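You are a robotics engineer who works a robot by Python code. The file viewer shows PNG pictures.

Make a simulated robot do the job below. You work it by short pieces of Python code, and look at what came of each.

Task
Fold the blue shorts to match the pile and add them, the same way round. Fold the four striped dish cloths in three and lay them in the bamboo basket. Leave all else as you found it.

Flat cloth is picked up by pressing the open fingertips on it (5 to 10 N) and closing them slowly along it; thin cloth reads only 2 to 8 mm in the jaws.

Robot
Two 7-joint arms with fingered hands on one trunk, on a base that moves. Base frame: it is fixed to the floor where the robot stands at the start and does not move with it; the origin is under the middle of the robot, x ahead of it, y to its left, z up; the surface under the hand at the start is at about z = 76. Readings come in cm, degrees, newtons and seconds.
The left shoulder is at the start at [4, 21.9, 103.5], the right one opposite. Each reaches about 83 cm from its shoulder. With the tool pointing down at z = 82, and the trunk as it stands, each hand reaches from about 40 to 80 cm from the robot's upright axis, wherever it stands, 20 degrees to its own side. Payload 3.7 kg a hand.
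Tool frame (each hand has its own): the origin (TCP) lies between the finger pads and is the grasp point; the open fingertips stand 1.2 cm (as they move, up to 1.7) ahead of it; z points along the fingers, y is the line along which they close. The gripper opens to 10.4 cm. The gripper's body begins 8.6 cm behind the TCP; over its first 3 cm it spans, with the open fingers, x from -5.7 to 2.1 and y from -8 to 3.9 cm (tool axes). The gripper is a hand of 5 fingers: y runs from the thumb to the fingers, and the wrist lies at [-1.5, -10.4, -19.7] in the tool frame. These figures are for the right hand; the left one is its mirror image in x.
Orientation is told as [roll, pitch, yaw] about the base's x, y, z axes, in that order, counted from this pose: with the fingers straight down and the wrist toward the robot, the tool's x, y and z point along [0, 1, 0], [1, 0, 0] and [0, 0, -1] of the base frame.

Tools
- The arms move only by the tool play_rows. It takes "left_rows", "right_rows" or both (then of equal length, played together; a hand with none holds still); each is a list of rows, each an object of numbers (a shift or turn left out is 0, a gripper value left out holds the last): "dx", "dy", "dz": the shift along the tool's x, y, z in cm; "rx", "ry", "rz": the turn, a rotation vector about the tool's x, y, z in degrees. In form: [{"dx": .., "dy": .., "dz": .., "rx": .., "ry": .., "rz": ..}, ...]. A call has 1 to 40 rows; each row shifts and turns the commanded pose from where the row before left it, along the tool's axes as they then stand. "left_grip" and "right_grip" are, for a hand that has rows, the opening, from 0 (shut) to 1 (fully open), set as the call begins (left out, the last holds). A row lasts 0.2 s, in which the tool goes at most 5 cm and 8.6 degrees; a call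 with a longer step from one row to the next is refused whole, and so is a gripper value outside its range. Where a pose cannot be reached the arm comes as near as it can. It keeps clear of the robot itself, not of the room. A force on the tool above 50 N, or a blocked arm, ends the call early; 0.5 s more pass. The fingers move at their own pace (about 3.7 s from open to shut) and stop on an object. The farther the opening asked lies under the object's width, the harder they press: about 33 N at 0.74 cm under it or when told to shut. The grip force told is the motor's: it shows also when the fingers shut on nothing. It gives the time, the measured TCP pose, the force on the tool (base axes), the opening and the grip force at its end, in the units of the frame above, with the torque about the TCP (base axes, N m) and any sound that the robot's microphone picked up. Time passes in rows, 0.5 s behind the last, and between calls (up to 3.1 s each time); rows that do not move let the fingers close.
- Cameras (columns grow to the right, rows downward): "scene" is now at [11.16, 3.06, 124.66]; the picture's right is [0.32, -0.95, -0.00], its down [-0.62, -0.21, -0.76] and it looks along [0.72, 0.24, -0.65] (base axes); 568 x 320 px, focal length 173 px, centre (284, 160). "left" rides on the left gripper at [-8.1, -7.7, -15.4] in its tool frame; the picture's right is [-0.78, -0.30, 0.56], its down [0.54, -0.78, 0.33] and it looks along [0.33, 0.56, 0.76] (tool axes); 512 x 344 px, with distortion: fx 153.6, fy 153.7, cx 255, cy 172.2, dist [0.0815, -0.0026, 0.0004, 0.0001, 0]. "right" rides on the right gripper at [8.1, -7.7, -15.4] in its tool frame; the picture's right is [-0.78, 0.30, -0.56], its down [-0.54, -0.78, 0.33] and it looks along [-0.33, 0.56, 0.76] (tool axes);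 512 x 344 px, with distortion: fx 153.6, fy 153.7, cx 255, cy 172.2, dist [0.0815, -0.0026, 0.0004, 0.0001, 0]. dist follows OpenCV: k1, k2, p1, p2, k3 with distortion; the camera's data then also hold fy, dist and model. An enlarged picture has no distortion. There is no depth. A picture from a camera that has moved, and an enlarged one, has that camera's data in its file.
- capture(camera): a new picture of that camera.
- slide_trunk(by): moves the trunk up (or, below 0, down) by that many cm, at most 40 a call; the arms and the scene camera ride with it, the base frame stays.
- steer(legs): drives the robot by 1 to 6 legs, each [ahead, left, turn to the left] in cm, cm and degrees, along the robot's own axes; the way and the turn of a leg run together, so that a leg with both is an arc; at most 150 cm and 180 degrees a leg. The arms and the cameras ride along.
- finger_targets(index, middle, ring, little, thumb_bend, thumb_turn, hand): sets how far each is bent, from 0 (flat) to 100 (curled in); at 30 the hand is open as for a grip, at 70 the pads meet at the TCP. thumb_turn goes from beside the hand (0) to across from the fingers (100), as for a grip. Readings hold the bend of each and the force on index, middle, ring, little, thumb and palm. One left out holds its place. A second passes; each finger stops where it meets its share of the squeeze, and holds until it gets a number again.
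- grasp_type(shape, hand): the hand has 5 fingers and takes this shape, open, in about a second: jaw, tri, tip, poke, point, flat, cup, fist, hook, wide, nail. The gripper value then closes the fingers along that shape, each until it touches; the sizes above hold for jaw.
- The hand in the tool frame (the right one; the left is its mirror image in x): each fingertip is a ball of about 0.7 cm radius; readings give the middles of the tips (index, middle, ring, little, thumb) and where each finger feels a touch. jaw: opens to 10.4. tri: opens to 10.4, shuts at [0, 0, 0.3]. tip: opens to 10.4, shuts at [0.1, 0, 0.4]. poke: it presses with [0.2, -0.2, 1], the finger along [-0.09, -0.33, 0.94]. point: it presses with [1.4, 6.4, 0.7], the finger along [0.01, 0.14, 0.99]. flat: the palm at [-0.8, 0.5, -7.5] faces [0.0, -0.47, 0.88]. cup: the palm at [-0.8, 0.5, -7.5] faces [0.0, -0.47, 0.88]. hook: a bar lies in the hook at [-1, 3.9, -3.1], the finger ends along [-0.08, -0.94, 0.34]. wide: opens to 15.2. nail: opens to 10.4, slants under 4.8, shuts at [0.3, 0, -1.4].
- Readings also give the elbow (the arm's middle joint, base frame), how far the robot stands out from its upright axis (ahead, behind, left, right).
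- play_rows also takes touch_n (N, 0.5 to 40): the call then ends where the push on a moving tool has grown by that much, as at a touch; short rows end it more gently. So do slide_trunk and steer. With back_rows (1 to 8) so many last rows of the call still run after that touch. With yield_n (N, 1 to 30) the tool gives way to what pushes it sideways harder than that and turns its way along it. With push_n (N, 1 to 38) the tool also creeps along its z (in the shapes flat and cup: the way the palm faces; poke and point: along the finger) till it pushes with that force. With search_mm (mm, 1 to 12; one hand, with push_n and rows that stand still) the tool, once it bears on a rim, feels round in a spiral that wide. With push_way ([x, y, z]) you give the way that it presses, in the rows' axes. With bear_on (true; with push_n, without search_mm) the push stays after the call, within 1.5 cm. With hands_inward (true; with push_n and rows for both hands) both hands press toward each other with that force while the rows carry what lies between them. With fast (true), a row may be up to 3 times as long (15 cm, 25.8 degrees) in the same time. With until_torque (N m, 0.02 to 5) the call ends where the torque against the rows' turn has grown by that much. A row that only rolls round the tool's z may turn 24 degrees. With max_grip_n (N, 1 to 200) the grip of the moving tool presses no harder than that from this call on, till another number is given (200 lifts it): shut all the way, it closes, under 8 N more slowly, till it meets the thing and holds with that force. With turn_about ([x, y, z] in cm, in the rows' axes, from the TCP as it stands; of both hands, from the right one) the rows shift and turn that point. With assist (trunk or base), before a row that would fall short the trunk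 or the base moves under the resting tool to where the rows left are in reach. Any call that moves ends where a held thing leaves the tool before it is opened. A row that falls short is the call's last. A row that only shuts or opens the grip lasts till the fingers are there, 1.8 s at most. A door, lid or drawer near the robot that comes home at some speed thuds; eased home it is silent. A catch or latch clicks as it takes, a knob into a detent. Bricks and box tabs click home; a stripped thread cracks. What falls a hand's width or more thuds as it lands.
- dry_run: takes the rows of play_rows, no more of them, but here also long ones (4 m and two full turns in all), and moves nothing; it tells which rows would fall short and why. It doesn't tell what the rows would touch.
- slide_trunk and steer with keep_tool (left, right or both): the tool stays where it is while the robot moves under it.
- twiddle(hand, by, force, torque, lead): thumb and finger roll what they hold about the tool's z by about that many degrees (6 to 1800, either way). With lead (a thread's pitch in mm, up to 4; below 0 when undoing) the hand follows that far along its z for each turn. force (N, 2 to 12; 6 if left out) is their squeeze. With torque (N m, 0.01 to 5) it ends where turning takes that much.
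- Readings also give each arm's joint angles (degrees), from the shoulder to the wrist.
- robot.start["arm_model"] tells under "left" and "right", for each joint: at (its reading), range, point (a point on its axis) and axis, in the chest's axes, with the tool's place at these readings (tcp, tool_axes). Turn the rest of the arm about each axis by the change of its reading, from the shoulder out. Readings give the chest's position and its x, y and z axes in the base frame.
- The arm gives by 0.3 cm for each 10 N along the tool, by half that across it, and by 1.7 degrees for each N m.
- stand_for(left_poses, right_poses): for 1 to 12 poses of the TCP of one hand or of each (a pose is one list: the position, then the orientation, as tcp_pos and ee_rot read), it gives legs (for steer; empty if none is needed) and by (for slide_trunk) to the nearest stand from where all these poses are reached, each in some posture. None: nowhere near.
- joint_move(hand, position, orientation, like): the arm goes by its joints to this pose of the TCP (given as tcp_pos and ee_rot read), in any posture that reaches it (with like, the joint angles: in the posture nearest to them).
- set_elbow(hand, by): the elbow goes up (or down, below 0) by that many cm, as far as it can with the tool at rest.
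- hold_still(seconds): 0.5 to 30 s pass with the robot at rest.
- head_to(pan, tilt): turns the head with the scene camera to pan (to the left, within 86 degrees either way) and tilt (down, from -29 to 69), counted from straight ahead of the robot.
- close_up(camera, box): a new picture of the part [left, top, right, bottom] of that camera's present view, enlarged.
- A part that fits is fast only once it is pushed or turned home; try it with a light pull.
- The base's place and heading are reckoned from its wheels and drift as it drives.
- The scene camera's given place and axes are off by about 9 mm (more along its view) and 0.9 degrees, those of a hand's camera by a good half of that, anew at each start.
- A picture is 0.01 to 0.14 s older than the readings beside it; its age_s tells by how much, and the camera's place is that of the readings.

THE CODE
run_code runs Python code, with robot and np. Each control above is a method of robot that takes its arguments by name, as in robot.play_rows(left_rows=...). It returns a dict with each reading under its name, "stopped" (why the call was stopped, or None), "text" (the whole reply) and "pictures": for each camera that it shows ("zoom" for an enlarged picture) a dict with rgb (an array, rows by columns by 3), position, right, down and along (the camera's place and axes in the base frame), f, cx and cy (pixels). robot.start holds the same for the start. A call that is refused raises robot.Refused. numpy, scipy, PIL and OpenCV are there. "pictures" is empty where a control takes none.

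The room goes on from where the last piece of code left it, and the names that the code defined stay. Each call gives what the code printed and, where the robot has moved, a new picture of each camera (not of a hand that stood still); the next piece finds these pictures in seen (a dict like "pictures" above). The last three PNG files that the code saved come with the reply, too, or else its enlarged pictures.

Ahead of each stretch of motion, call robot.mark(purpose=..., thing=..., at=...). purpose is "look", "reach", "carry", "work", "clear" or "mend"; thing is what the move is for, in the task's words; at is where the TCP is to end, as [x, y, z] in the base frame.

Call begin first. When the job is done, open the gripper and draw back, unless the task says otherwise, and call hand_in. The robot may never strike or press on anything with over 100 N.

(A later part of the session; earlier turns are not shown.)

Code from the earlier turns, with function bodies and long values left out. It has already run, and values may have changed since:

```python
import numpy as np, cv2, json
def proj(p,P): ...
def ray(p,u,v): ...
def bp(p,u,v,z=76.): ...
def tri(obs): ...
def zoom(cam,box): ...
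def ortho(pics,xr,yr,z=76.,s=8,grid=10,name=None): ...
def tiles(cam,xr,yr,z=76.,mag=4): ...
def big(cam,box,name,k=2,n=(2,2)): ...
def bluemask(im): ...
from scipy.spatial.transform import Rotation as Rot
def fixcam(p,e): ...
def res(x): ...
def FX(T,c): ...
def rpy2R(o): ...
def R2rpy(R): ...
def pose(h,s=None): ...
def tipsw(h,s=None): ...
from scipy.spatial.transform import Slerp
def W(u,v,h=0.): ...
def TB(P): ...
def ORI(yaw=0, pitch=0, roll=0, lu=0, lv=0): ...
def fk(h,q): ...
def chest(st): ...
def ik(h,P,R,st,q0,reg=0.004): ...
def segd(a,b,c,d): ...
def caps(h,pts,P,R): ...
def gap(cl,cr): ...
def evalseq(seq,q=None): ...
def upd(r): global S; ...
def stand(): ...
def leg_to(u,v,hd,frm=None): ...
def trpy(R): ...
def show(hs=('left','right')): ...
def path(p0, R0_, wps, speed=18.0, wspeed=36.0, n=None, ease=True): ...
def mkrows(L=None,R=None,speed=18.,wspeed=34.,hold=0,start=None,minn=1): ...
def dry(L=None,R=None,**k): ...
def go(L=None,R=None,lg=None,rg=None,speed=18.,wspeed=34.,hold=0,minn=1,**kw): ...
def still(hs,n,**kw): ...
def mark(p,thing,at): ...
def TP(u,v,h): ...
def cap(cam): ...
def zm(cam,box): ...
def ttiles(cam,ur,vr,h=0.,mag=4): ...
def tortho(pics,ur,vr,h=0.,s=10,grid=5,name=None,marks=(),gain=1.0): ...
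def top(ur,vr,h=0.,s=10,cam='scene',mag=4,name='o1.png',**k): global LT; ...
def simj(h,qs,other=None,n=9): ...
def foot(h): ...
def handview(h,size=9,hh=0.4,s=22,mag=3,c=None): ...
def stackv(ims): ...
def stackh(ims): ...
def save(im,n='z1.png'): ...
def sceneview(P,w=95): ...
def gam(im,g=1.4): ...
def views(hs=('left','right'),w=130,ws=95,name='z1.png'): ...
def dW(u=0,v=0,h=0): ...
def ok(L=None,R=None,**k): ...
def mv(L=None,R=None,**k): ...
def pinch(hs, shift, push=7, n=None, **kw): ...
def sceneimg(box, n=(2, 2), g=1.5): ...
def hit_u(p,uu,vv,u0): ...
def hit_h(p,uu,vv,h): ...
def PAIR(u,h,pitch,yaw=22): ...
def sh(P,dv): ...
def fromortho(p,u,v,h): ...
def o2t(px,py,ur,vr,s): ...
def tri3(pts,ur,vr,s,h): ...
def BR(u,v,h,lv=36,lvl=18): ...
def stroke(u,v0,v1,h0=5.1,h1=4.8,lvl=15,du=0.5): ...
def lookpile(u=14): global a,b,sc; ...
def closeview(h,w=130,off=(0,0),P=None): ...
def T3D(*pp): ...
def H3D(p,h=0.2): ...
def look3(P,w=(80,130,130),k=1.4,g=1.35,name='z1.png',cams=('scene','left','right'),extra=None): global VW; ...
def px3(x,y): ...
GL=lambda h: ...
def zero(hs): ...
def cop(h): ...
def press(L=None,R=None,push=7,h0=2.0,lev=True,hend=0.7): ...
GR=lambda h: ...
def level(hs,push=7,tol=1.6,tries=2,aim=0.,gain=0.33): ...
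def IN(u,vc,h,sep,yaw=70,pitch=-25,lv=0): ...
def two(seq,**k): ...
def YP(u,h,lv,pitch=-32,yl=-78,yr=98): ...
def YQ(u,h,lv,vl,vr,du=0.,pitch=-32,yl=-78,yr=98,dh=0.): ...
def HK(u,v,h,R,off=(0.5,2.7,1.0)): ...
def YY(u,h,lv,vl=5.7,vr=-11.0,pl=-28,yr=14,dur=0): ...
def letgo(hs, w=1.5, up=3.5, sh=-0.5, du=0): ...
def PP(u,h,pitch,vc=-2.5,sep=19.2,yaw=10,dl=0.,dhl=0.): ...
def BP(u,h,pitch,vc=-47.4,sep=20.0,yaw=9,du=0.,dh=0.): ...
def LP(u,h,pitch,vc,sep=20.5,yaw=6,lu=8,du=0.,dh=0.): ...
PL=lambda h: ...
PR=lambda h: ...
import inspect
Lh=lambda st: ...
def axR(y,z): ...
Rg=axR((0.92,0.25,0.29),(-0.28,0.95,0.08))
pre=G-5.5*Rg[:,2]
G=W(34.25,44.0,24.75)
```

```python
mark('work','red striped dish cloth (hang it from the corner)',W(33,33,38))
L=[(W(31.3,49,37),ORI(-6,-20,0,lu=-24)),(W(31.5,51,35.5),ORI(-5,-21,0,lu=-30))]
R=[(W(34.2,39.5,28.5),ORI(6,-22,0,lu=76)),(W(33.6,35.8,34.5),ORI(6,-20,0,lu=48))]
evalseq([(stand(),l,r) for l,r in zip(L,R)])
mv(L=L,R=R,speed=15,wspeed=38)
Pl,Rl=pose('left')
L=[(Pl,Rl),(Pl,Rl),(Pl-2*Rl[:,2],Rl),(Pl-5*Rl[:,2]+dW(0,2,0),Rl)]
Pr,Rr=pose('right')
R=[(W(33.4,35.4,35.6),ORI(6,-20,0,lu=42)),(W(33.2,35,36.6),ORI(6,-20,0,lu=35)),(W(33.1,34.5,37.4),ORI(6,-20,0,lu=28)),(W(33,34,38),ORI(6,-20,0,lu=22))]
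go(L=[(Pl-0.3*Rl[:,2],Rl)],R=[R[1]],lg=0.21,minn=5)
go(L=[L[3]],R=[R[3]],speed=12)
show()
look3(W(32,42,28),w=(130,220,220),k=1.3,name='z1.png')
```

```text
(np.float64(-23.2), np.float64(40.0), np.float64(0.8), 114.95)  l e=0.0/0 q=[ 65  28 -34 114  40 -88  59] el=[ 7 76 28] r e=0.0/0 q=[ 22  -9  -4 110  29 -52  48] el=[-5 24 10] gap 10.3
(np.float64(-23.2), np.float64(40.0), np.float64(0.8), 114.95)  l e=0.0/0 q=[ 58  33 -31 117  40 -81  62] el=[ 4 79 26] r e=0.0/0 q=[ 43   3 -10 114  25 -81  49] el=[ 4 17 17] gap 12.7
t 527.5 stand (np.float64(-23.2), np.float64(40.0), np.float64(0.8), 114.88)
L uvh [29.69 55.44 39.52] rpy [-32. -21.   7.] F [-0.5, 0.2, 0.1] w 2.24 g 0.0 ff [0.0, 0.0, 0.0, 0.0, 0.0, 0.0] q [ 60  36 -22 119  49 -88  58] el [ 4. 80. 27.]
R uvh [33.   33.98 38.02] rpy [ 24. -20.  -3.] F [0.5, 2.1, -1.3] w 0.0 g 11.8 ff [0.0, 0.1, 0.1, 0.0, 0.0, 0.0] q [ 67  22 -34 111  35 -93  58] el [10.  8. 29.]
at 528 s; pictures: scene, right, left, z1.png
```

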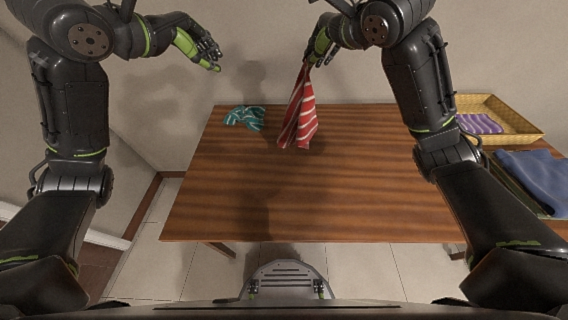

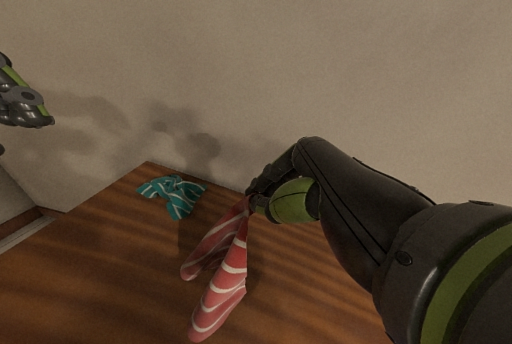

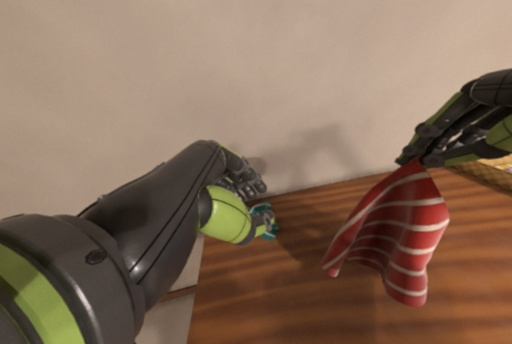

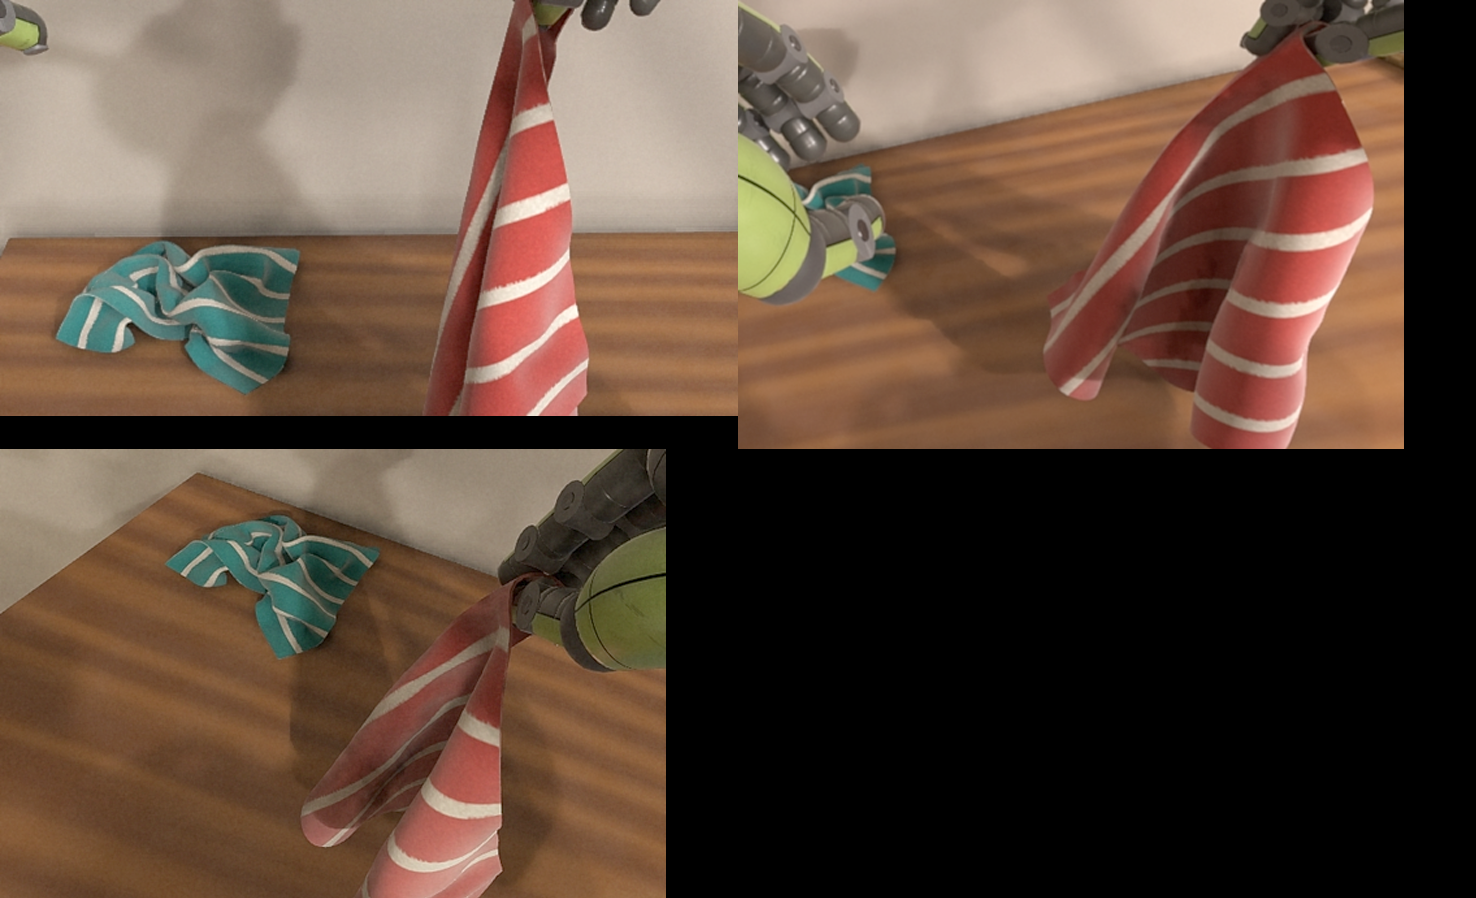

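```python
look3(W(31,35,20),w=(110,120,130),k=1.3,name='z1.png')
```

```text
at 532 s; pictures: z1.png
```

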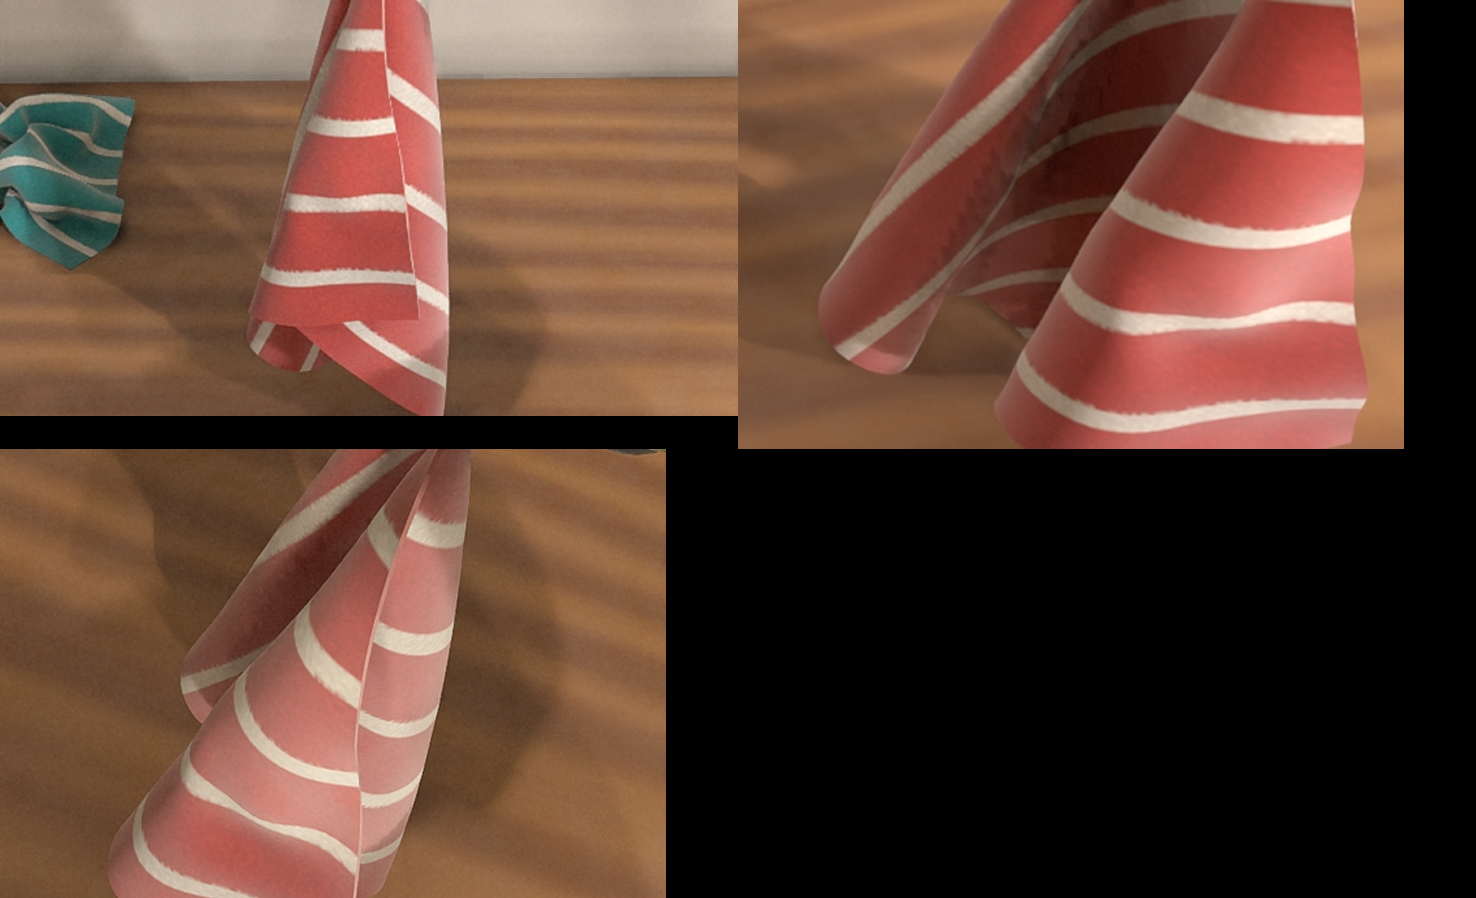

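```python
T3D((418,319),(1351,441))
T3D((415,279),(1365,403))
T3D((405,205),(1355,314),(358,866))
T3D((395,126),(1351,223),(358,779))
T3D((384,41),(1363,129),(360,696))
T3D((249,317),(997,410))
look3(W(27,35,18),w=(110,120,130),k=1.3,name='z1.png')
```

```text
[23.6  33.13 20.27] [0.21 0.21]
[23.83 33.47 22.44] [0.18 0.18]
[25.29 33.55 25.09] [0.6  0.17 0.59]
[26.09 34.31 28.42] [0.48 0.14 0.47]
[26.57 35.02 31.87] [0.44 0.09 0.44]
[27.02 40.5  17.04] [0.37 0.37]
at 535 s; pictures: z1.png
```

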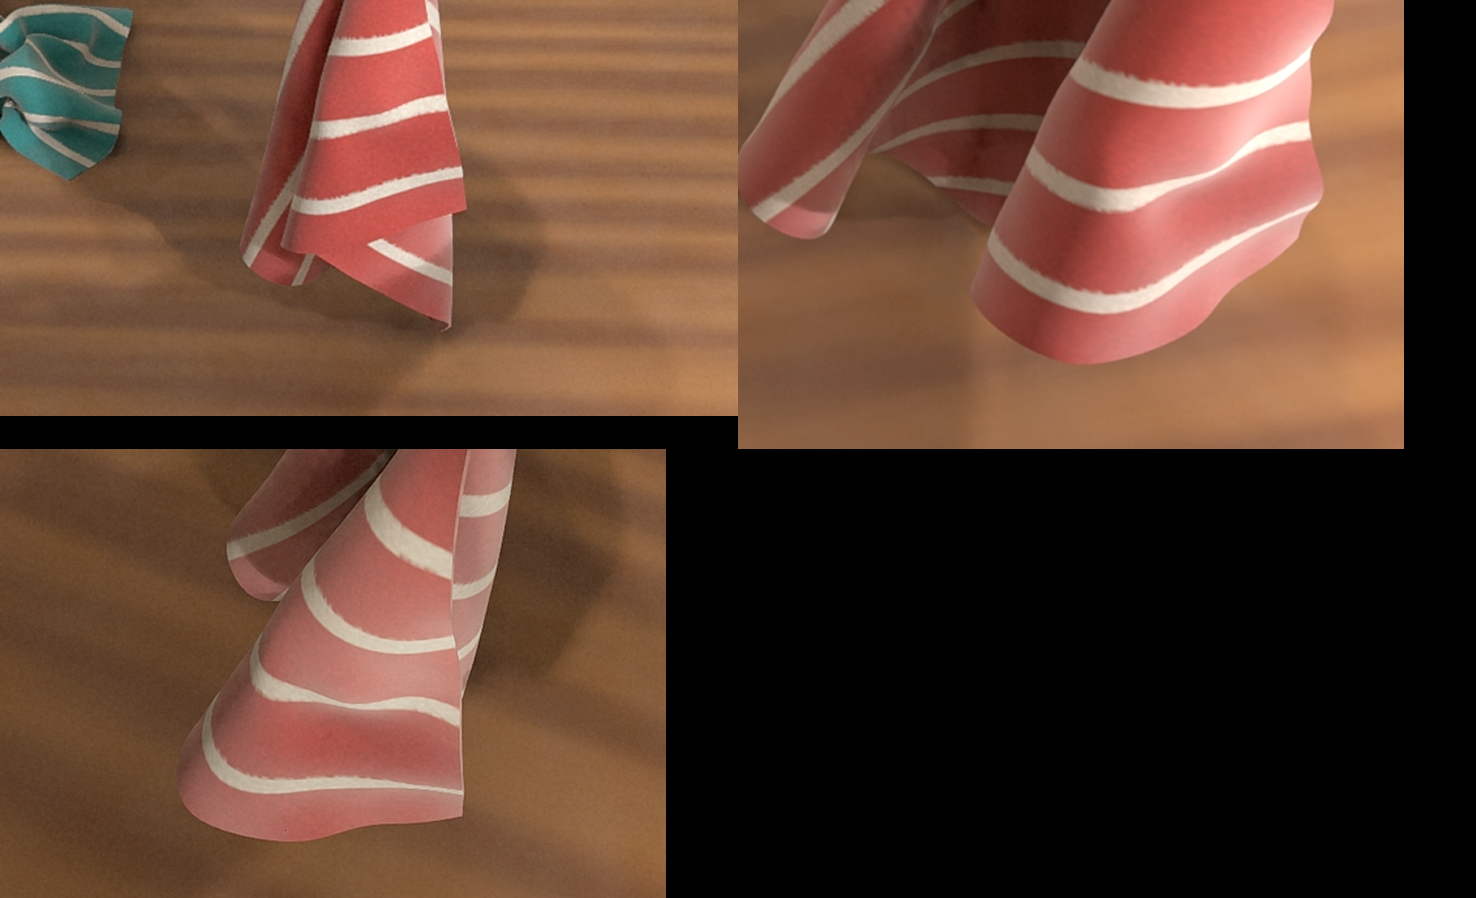

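```python
def RY(R,a): return R@Rot.from_rotvec([0,np.radians(a),0]).as_matrix()
def tv(x): return np.round([x@dW(1,0,0),x@dW(0,1,0),x[2]],2)
Lpre=(W(24,42,19),axR((0.45,0.89,0),(0.89,-0.45,-0.15)))
for yaw,p,a,P in [(-10,-55,-37,W(36,26,38)),(-20,-55,-30,W(36,24,38)),(-15,-45,-30,W(35,26,38)),(-25,-60,-25,W(38,24,38)),(-20,-65,-25,W(40,26,38))]:
    R=RY(ORI(yaw,p),a)
    print(yaw,p,a,'z',tv(R[:,2]),'diag',tv(0.8*R[:,2]+0.6*R[:,0]))
    evalseq([(stand(),Lpre,(P,R))])
look3(W(27,35,18),w=(110,120,130),k=1.3,name='z1.png')
```

```text
-10 -55 -37 z [ 0.54 -0.71 -0.46] diag [ 0.81 -0.14 -0.57]
(np.float64(-23.2), np.float64(40.0), np.float64(0.8), 114.88)  l e=0.0/0 q=[ 17  11 -59 119 -55 -83 146] el=[-9 66  9] r e=0.0/0 q=[  66   10  -59   97  -42 -108   38] el=[10 15 26] gap 4.5
-20 -55 -30 z [ 0.5  -0.71 -0.5 ] diag [ 0.81 -0.17 -0.57]
(np.float64(-23.2), np.float64(40.0), np.float64(0.8), 114.88)  l e=0.0/0 q=[ 17  11 -59 119 -55 -83 146] el=[-9 66  9] r e=0.0/0 q=[  64    9  -55   96  -45 -109   39] el=[10 15 26] gap 5.5
-15 -45 -30 z [ 0.46 -0.64 -0.61] diag [ 0.71 -0.07 -0.7 ]
(np.float64(-23.2), np.float64(40.0), np.float64(0.8), 114.88)  l e=0.0/0 q=[ 17  11 -59 119 -55 -83 146] el=[-9 66  9] r e=0.0/0 q=[  65    6  -51   98  -37 -112   31] el=[10 17 26] gap 6.0
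-25 -60 -25 z [ 0.53 -0.71 -0.45] diag [ 0.86 -0.17 -0.49]
(np.float64(-23.2), np.float64(40.0), np.float64(0.8), 114.88)  l e=0.0/0 q=[ 17  11 -59 119 -55 -83 146] el=[-9 66  9] r e=0.0/0 q=[  66   10  -59   90  -45 -107   48] el=[10 15 27] gap 6.2
-20 -65 -25 z [ 0.63 -0.68 -0.38] diag [ 0.9  -0.11 -0.41]
(np.float64(-23.2), np.float64(40.0), np.float64(0.8), 114.88)  l e=0.0/0 q=[ 17  11 -59 119 -55 -83 146] el=[-9 66  9] r e=0.0/0 q=[  70   11  -67   87  -41 -104   57] el=[11 14 28] gap 6.2
at 535 s; pictures: z1.png
```

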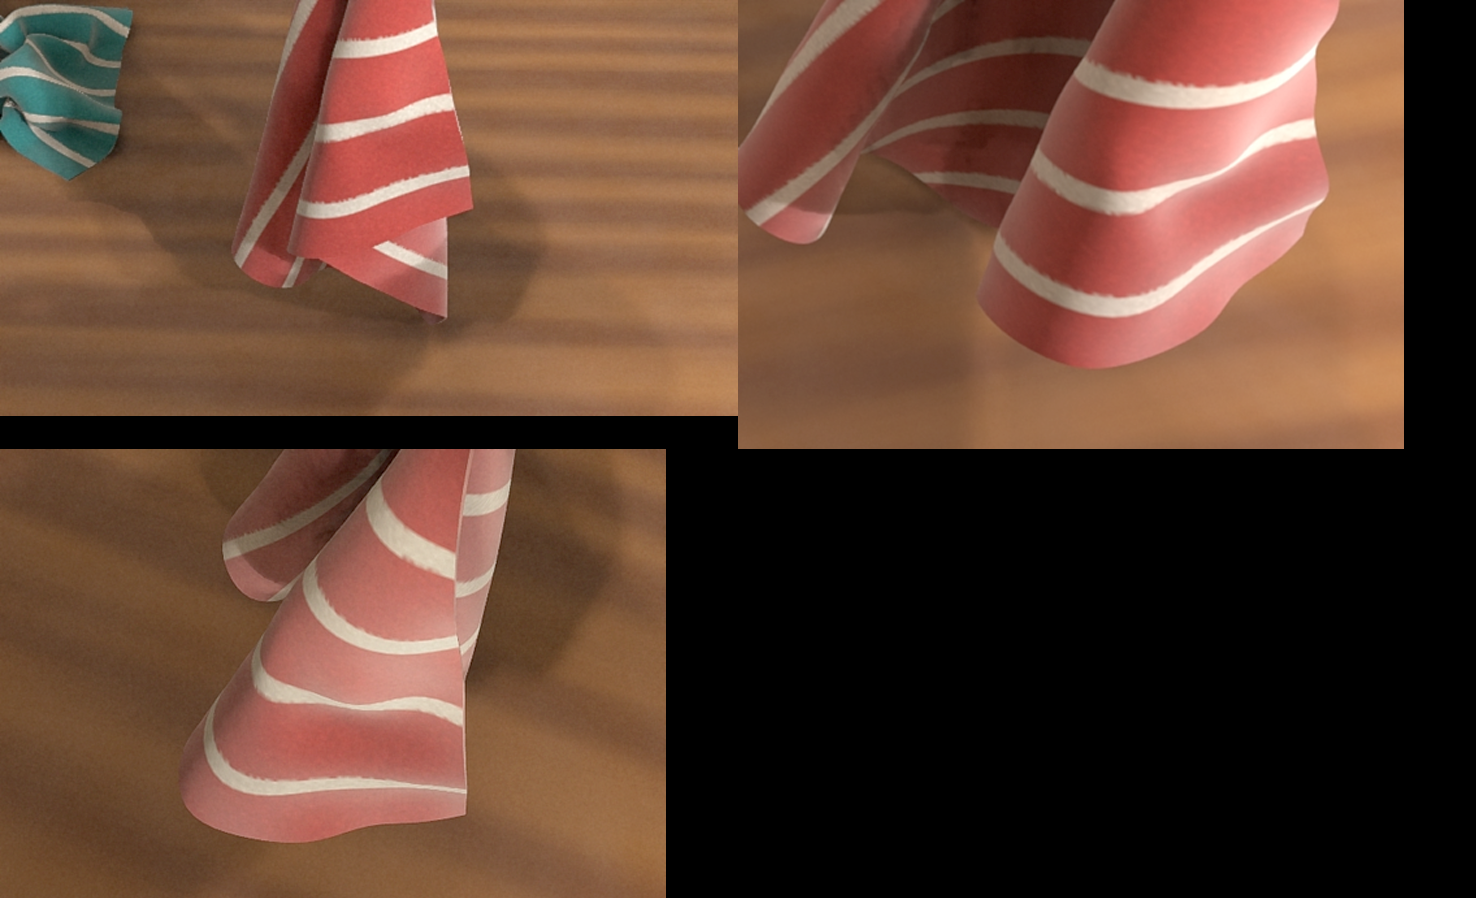

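```python
Lpre=(W(31,43,20),axR((0.7,0.7,0.0),(0.7,-0.7,-0.25)))
for yaw,p,a,P in [(-15,-55,-32,W(43,25,38)),(-18,-55,-32,W(43,22,38)),(-15,-50,-32,W(42,22,38)),(-15,-60,-32,W(44,24,38))]:
    R=RY(ORI(yaw,p),a)
    print(yaw,p,a,'z',tv(R[:,2]),'diag',tv(0.8*R[:,2]+0.6*R[:,0]))
    evalseq([(stand(),Lpre,(P,R))])
```

```text
-15 -55 -32 z [ 0.53 -0.69 -0.49] diag [ 0.81 -0.13 -0.57]
(np.float64(-23.2), np.float64(40.0), np.float64(0.8), 114.88)  l e=0.0/0 q=[ 10   0 -26 117 -21 -51 103] el=[-12  61   8] r e=0.0/0 q=[  77   11  -69   79  -26 -103   55] el=[12 14 32] gap 5.7
-18 -55 -32 z [ 0.5  -0.72 -0.49] diag [ 0.8  -0.17 -0.57]
(np.float64(-23.2), np.float64(40.0), np.float64(0.8), 114.88)  l e=0.0/0 q=[ 10   0 -26 117 -21 -51 103] el=[-12  61   8] r e=0.0/0 q=[  77   14  -68   80  -27 -103   55] el=[12 13 32] gap 7.4
-15 -50 -32 z [ 0.49 -0.68 -0.55] diag [ 0.76 -0.12 -0.64]
(np.float64(-23.2), np.float64(40.0), np.float64(0.8), 114.88)  l e=0.0/0 q=[ 10   0 -26 117 -21 -51 103] el=[-12  61   8] r e=0.0/0 q=[  77   16  -66   85  -21 -104   51] el=[11 12 32] gap 8.0
-15 -60 -32 z [ 0.57 -0.7  -0.42] diag [ 0.86 -0.14 -0.5 ]
(np.float64(-23.2), np.float64(40.0), np.float64(0.8), 114.88)  l e=0.0/0 q=[ 10   0 -26 117 -21 -51 103] el=[-12  61   8] r e=0.0/0 q=[  77   12  -71   78  -30 -100   60] el=[12 14 32] gap 6.0
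at 535 s; pictures: none, as the robot has not moved
```

```python
Rr=RY(ORI(-15,-57),-32); Pr=W(43,24,39.5)
Rl=axR((0.72,0.68,0.1),(0.66,-0.72,-0.25)); Pl=W(30,46,22)
mark('reach','red striped dish cloth, second corner',W(38,33,20))
mv(L=[(W(29.5,53,31),axR((0.9,0.3,0.25),(0.48,-0.62,-0.62))),(Pl,Rl)],R=[(W(38,29,39),RY(ORI(-4,-38),-6)),(Pr,Rr)],speed=10,wspeed=24,hold=4)
show()
look3(W(41,27,22),w=(110,160,200),k=1.3,name='z1.png')
```

```text
t 539.7 stand (np.float64(-23.2), np.float64(40.0), np.float64(0.8), 114.9)
L uvh [30.03 45.89 22.05] rpy [-76.  -5.  41.] F [-0.2, 0.5, 0.0] w 2.24 g 0.0 ff [0.1, 0.1, 0.0, 0.1, 0.1, 0.0] q [ 13  12 -28 123 -14 -52 105] el [-11.  68.   8.]
R uvh [43.03 24.01 39.57] rpy [-32. -57. -15.] F [2.8, -3.7, -1.0] w 0.0 g 11.9 ff [0.1, 0.0, 0.0, 0.1, 0.1, 0.0] q [  80   14  -72   83  -24 -104   57] el [12. 13. 34.]
at 540 s; pictures: scene, right, left, z1.png
```

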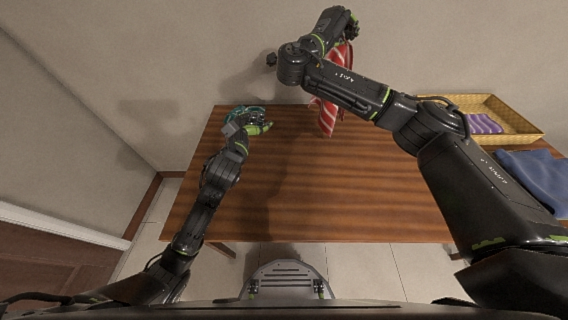

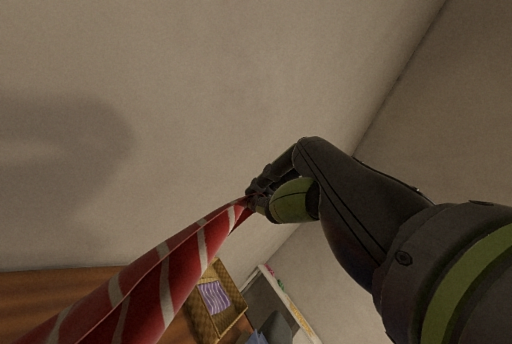

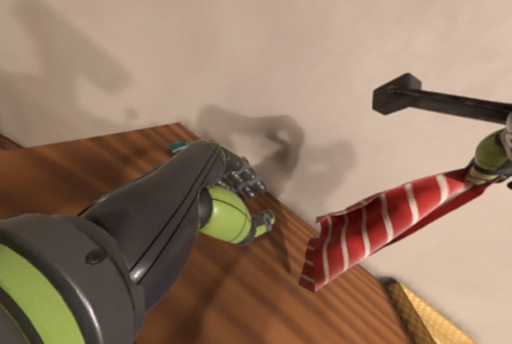

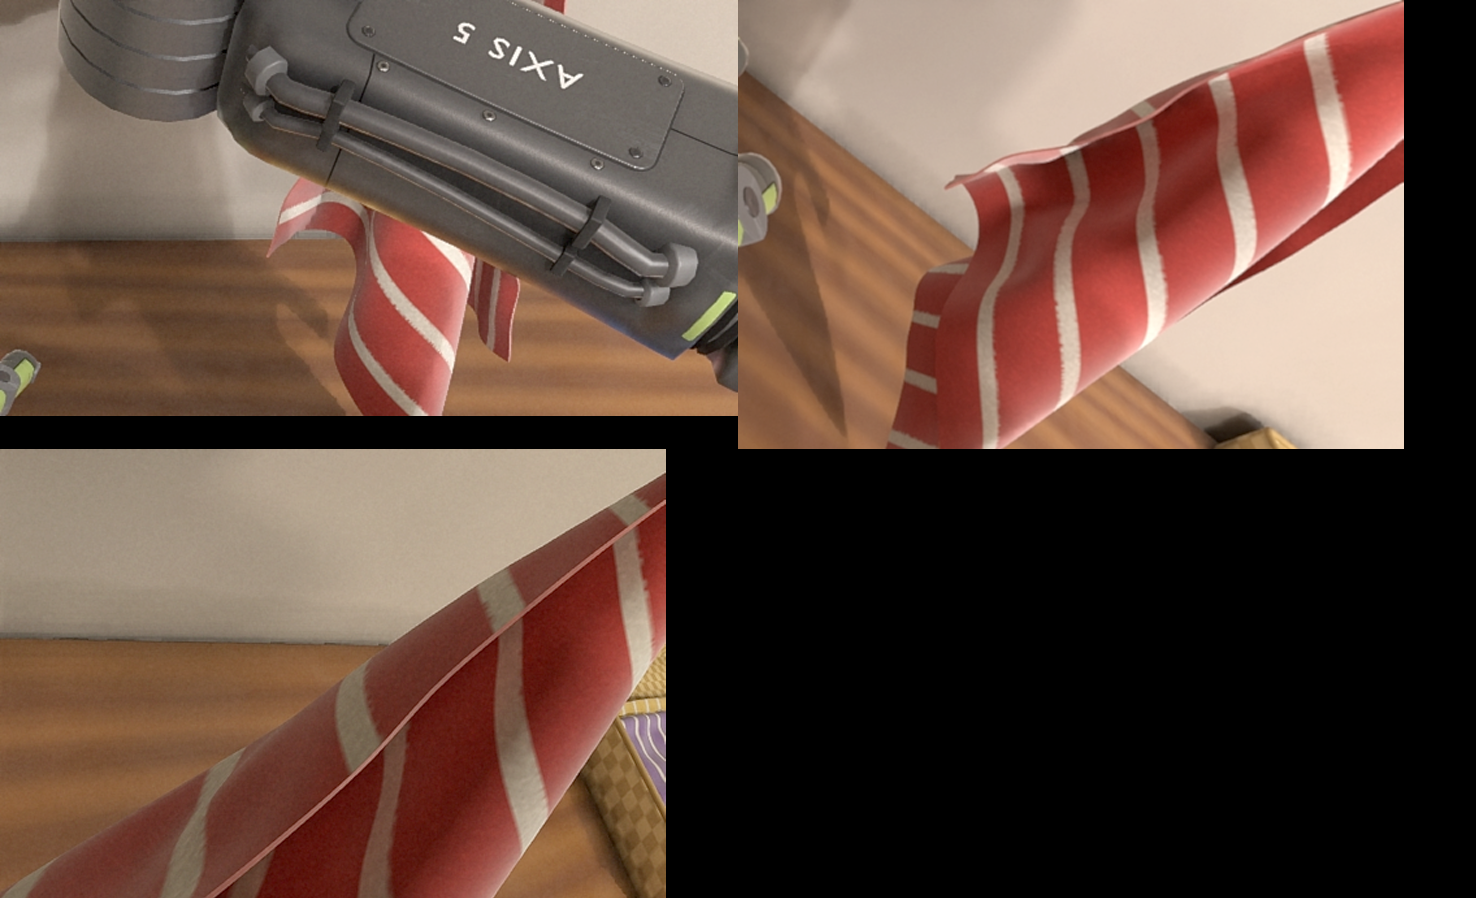

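```python
T3D((266,258),(946,188))
look3(W(42,30,20),w=(50,80),k=1.3,name='z1.png',cams=('scene','left'))
```

```text
[41.69 31.96 18.61] [0.09 0.09]
at 544 s; pictures: z1.png
```

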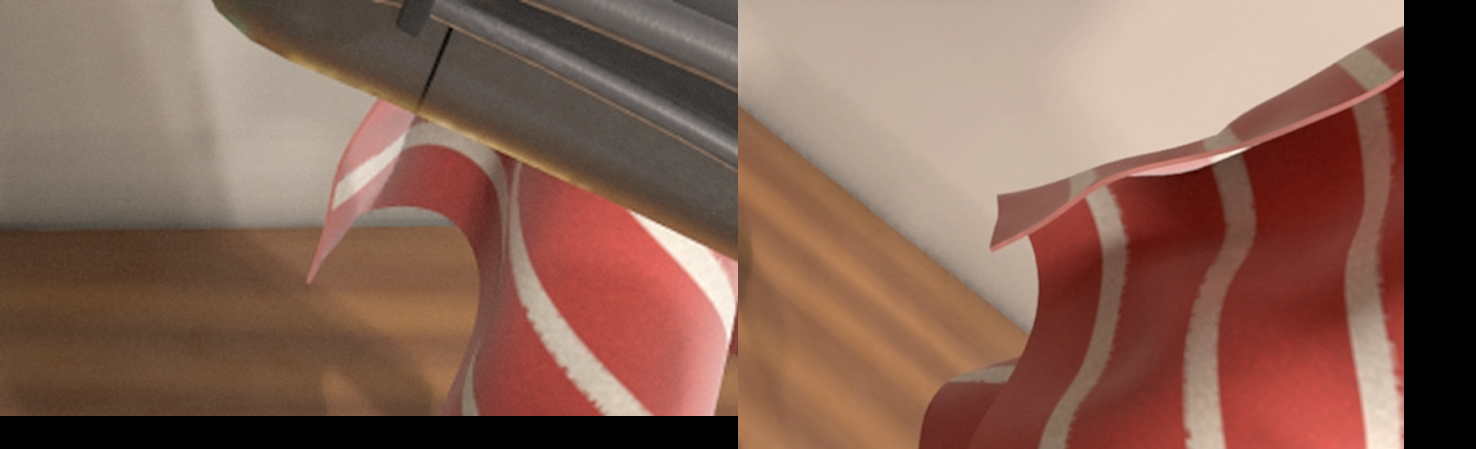

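```python
T3D((309,282),(992,249))
T3D((334,198),(1093,190))
T3D((368,212),(998,196))
T3D((360,214),(998,196))
T3D((380,208),(998,196))
look3(W(42,30,20),w=(50,80),k=1.3,name='z1.png',cams=('scene','left'))
```

```text
[41.11 31.4  18.53] [0. 0.]
[40.96 31.15 21.23] [0.21 0.21]
[45.58 29.4  17.46] [0.04 0.04]
[45.19 29.67 17.66] [0.03 0.03]
[46.19 28.99 17.16] [0.03 0.03]
at 547 s; pictures: z1.png
```

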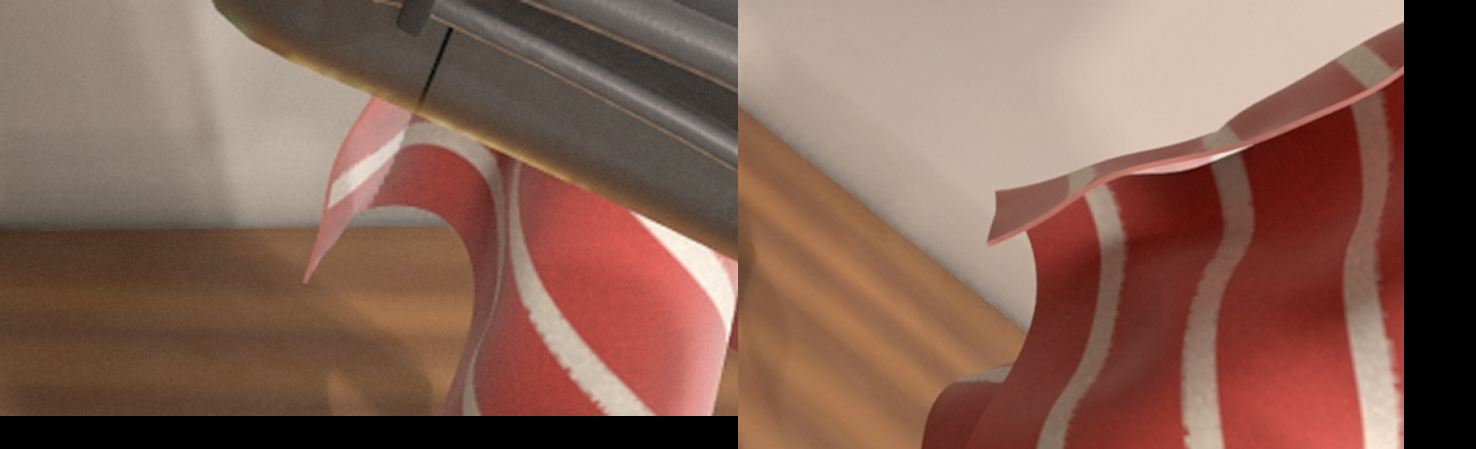

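```python
Rl=axR((0.64,0.76,0.08),(0.76,-0.64,-0.08))
G=W(43.0,30.75,19.6); d=dW(0.88,-0.47,-0.08)
evalseq([(stand(),(G-5.5*d,Rl),pose('right')),(stand(),(G,Rl),pose('right'))])
mark('reach','red striped dish cloth, second corner',G)
mv(L=[(G-10*d+dW(0,1.5,0),Rl),(G-5.5*d,Rl)],speed=12)
show()
look3(W(40,32,20),w=(60,110),k=1.3,name='z1.png',cams=('scene','left'))
```

```text
(np.float64(-23.2), np.float64(40.0), np.float64(0.8), 114.9)  l e=0.0/0 q=[ 25  -8 -38  86 -55 -43 141] el=[-5 56 11] r e=0.0/0 q=[  76   12  -66   81  -29 -101   54] el=[12 14 32] gap 1.8
(np.float64(-23.2), np.float64(40.0), np.float64(0.8), 114.9)  l e=0.0/0 q=[ 35 -11 -40  69 -58 -41 152] el=[-1 55 14] r e=0.0/0 q=[ 73  11 -61  81 -34 -99  50] el=[11 14 30] gap 1.2
t 549.3 stand (np.float64(-23.2), np.float64(40.0), np.float64(0.8), 114.93)
L uvh [38.1  33.26 20.11] rpy [-85.  -4.  50.] F [0.1, 0.7, -0.5] w 2.24 g 0.0 ff [0.0, 0.0, 0.0, 0.1, 0.1, 0.1] q [ 30  -2 -48  88 -51 -51 148] el [-2. 60. 12.]
R uvh [42.98 23.94 39.55] rpy [-32. -57. -15.] F [2.9, -3.9, -0.9] w 0.0 g 12.1 ff [0.0, 0.1, 0.0, 0.1, 0.0, 0.1] q [  80   14  -72   83  -24 -104   57] el [12. 13. 34.]
at 550 s; pictures: scene, left, z1.png
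```

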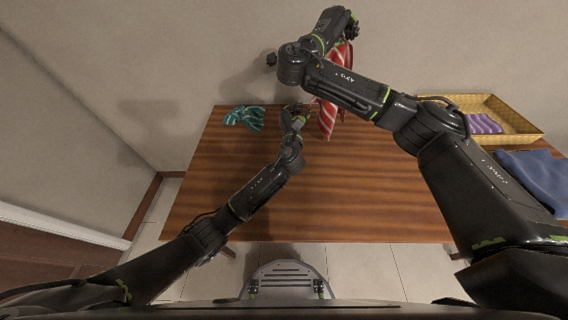

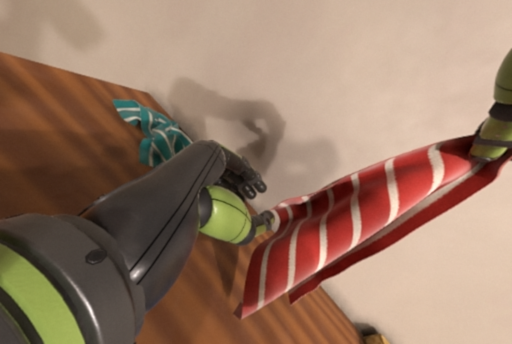

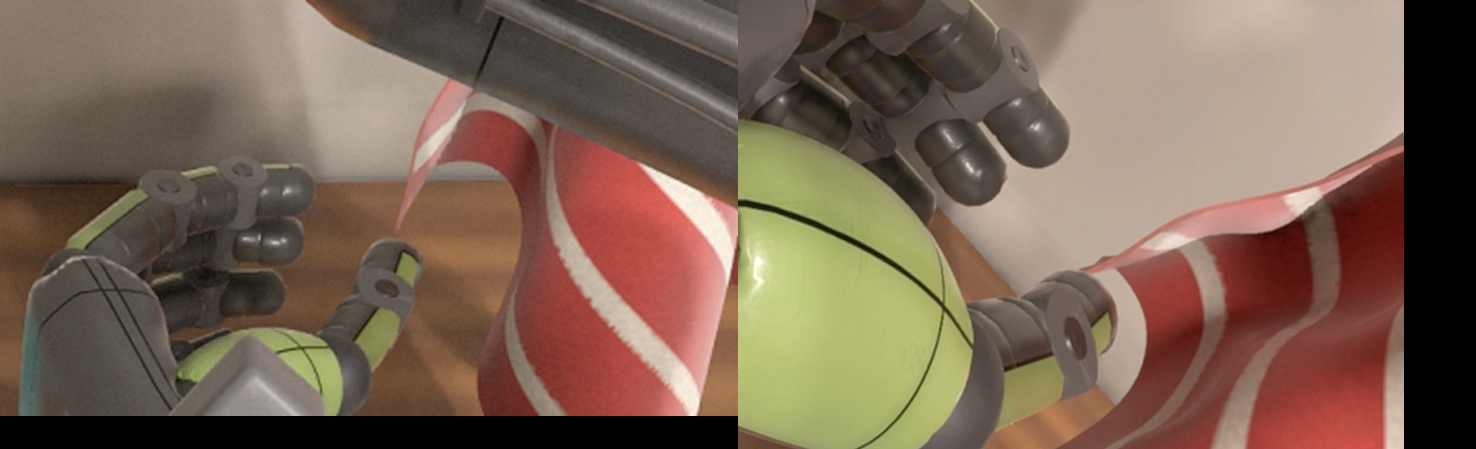

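```python
T3D((397,232),(1080,272))
T3D((420,160),(1145,240))
T3D((288,187),(1038,135))
T3D((393,265),(1085,303))
print(np.round([TB(p) for p in tipsw('left')],2))
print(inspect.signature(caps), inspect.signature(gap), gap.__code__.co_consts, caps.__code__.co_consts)
def cam(h,PR=None):
    P,R=PR or pose(h); return P+R@np.array([-8.1 if h=='left' else 8.1,-7.7,-15.4])
def wr(h,PR=None):
    P,R=PR or pose(h); return P+R@np.array([1.5 if h=='left' else -1.5,-10.4,-19.7])
print(TB(cam('left',(G,Rl))),TB(cam('right')),TB(wr('right')),TB(wr('left',(G,Rl))))
```

```text
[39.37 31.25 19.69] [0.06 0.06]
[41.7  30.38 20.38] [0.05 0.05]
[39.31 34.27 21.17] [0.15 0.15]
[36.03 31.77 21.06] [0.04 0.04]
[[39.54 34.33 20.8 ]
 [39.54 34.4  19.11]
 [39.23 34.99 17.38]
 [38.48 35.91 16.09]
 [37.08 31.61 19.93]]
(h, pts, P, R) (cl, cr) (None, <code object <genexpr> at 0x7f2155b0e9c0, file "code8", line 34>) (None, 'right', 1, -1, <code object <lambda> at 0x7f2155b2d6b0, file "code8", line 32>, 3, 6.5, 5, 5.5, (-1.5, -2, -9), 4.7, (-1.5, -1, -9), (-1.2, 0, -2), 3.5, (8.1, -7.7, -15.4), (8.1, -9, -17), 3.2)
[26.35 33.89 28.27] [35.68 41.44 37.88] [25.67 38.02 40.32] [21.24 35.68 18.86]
at 550 s; pictures: none, as the robot has not moved
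```

```python
G=W(42.95,30.75,19.6)
mv(L=[(G,Rl)],speed=8)
still(('left',),6,left_grip=0.0,max_grip_n=12)
show()
look3(W(42,31,20),w=(60,110),k=1.3,name='z1.png',cams=('scene','left'))
```

```text
t 557.8 stand (np.float64(-23.2), np.float64(40.0), np.float64(0.8), 114.95)
L uvh [43.06 30.91 19.7 ] rpy [-86.  -5.  50.] F [-0.3, 0.5, -0.5] w 0.0 g 12.0 ff [0.0, 0.0, 0.1, 0.1, 0.1, 0.1] q [ 43  -3 -57  72 -49 -52 162] el [ 3. 59. 16.]
R uvh [43.   23.93 39.53] rpy [-32. -57. -15.] F [2.8, -3.7, -1.0] w 0.0 g 11.9 ff [0.0, 0.1, 0.1, 0.0, 0.0, 0.0] q [  80   14  -72   83  -24 -104   57] el [12. 13. 34.]
at 558 s; pictures: scene, left, z1.png
```

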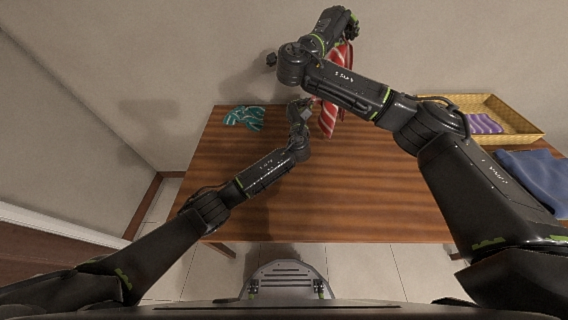

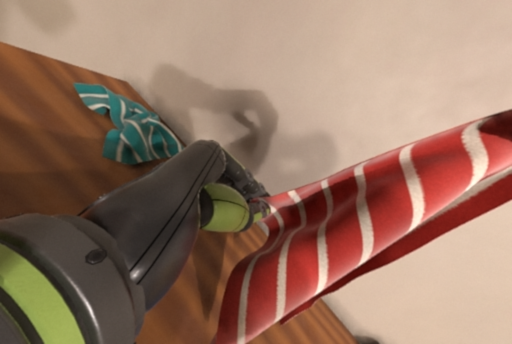

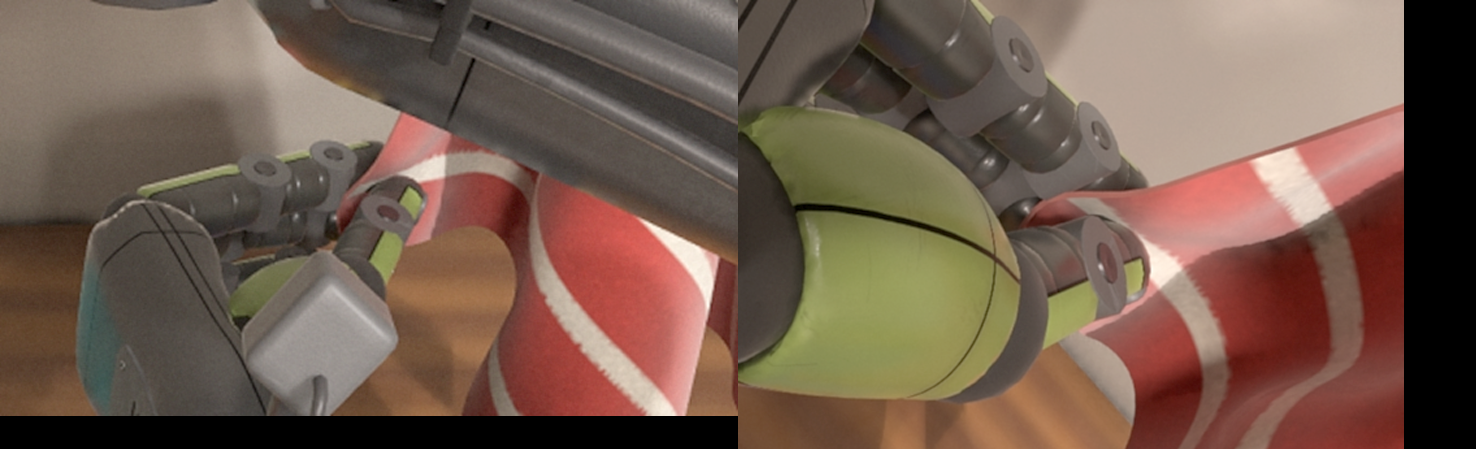

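```python
def sl(R0,R1,t): return Slerp([0,1],Rot.from_matrix([R0,R1]))(t).as_matrix()
vc=34.0
Le,Re=LP(46,34.5,-32,vc,sep=20.4)
Rl0=pose('left')[1]; Rr0=pose('right')[1]
L=[(W(43.4,35.5,21.2),sl(Rl0,Le[1],0.2)),(W(44.2,40.2,24.8),sl(Rl0,Le[1],0.45)),(W(45.1,43.2,29.5),sl(Rl0,Le[1],0.73)),Le]
R=[(W(43.8,23.6,37.6),sl(Rr0,Re[1],0.28)),(W(44.6,23.6,36.2),sl(Rr0,Re[1],0.55)),(W(45.3,23.7,35.2),sl(Rr0,Re[1],0.8)),Re]
for l,r in zip(L,R): print(round(np.linalg.norm(l[0]-r[0]),1))
evalseq([(stand(),l,r) for l,r in zip(L,R)])
print(ok(L=L,R=R,speed=12,wspeed=28))
```

```text
20.3
20.1
20.3
20.4
(np.float64(-23.2), np.float64(40.0), np.float64(0.8), 114.95)  l e=0.0/0 q=[ 46   7 -56  81 -33 -50 139] el=[ 4 64 17] r e=0.0/0 q=[ 76  21 -64  90 -13 -93  57] el=[11  9 32] gap 3.2
(np.float64(-23.2), np.float64(40.0), np.float64(0.8), 114.95)  l e=0.0/0 q=[ 57  18 -61  88 -10 -53 115] el=[ 7 70 23] r e=0.0/0 q=[ 73  27 -57  94   1 -82  56] el=[ 9  6 31] gap 0.8
(np.float64(-23.2), np.float64(40.0), np.float64(0.8), 114.95)  l e=0.0/0 q=[ 72  23 -67  89  12 -56  90] el=[ 9 73 30] r e=0.0/0 q=[ 71  31 -51  93  17 -70  51] el=[ 8  3 31] gap 2.2
(np.float64(-23.2), np.float64(40.0), np.float64(0.8), 114.95)  l e=0.0/0 q=[ 86  21 -71  82  28 -61  65] el=[10 72 37] r e=0.0/0 q=[ 71  33 -47  89  32 -61  43] el=[ 7  2 31] gap 3.6
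True
at 561 s; pictures: scene
```

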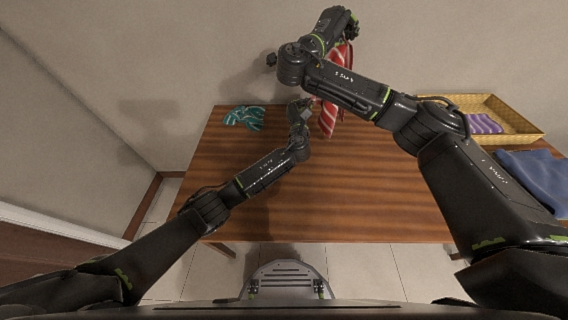

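```python
L=[(W(43.4,35.5,21.2),ORI(0,-38,0,lu=-74)),(W(44.2,40.2,24.8),ORI(-2,-34,0,lu=-56)),(W(45.1,43.2,29.5),ORI(-4,-32,0,lu=-32)),Le]
R=[(W(43.8,23.6,37.6),sl(Rr0,Re[1],0.33)),(W(44.6,23.6,36.2),sl(Rr0,Re[1],0.66)),(W(45.3,23.7,35.2),sl(Rr0,Re[1],0.9)),Re]
evalseq([(stand(),l,r) for l,r in zip(L,R)])
mark('work','red striped dish cloth (spread it)',Le[0])
mv(L=L,R=R,speed=12,wspeed=28,hold=3)
show()
r=robot.capture(camera='scene')
save(gam(sceneimg((190,0,430,170))),'z1.png')
```

```text
(np.float64(-23.2), np.float64(40.0), np.float64(0.8), 114.95)  l e=0.0/0 q=[ 47  11 -56  81 -26 -40 142] el=[ 4 67 18] r e=0.0/0 q=[ 76  22 -63  92 -10 -92  57] el=[10  8 32] gap 3.1
(np.float64(-23.2), np.float64(40.0), np.float64(0.8), 114.95)  l e=0.0/0 q=[ 60  23 -65  88  -3 -43 121] el=[ 7 73 25] r e=0.0/0 q=[ 73  29 -54  95   8 -78  54] el=[ 9  5 31] gap 4.6
(np.float64(-23.2), np.float64(40.0), np.float64(0.8), 114.95)  l e=0.0/0 q=[ 77  27 -74  88  19 -49  95] el=[ 9 75 33] r e=0.0/0 q=[ 71  33 -49  92  24 -66  48] el=[ 8  3 31] gap 5.4
(np.float64(-23.2), np.float64(40.0), np.float64(0.8), 114.95)  l e=0.0/0 q=[ 91  23 -80  82  32 -58  71] el=[10 73 40] r e=0.0/0 q=[ 71  34 -47  89  32 -61  44] el=[ 7  2 31] gap 3.6
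t 566.7 stand (np.float64(-23.2), np.float64(40.0), np.float64(0.8), 114.96)
L uvh [46.04 44.23 34.44] rpy [ -9. -32.  -1.] F [-0.3, 0.2, -0.3] w 0.0 g 12.3 ff [0.0, 0.0, 0.0, 0.0, 0.1, 0.1] q [ 95  24 -85  84  34 -57  75] el [10. 73. 42.]
R uvh [45.99 23.9  34.57] rpy [  9. -33.   1.] F [1.2, 0.5, -1.0] w 0.0 g 12.1 ff [0.1, 0.0, 0.0, 0.0, 0.0, 0.0] q [ 72  35 -49  91  32 -61  46] el [ 7.  1. 31.]
Traceback (most recent call last):
  File "code185", line 8, in <module>
    save(gam(sceneimg((190,0,430,170))),'z1.png')
         ~~~^^^^^^^^^^^^^^^^^^^^^^^^^^^
  File "code17", line 16, in gam
    def gam(im,g=1.4): return (255*(im/255.)**(1/g)).astype(np.uint8)
                                    ~~^~~~~
TypeError: unsupported operand type(s) for /: 'dict' and 'float'
at 567 s; pictures: scene, right, left, 2139_zoom.png, 2140_zoom.png, 2141_zoom.png
```

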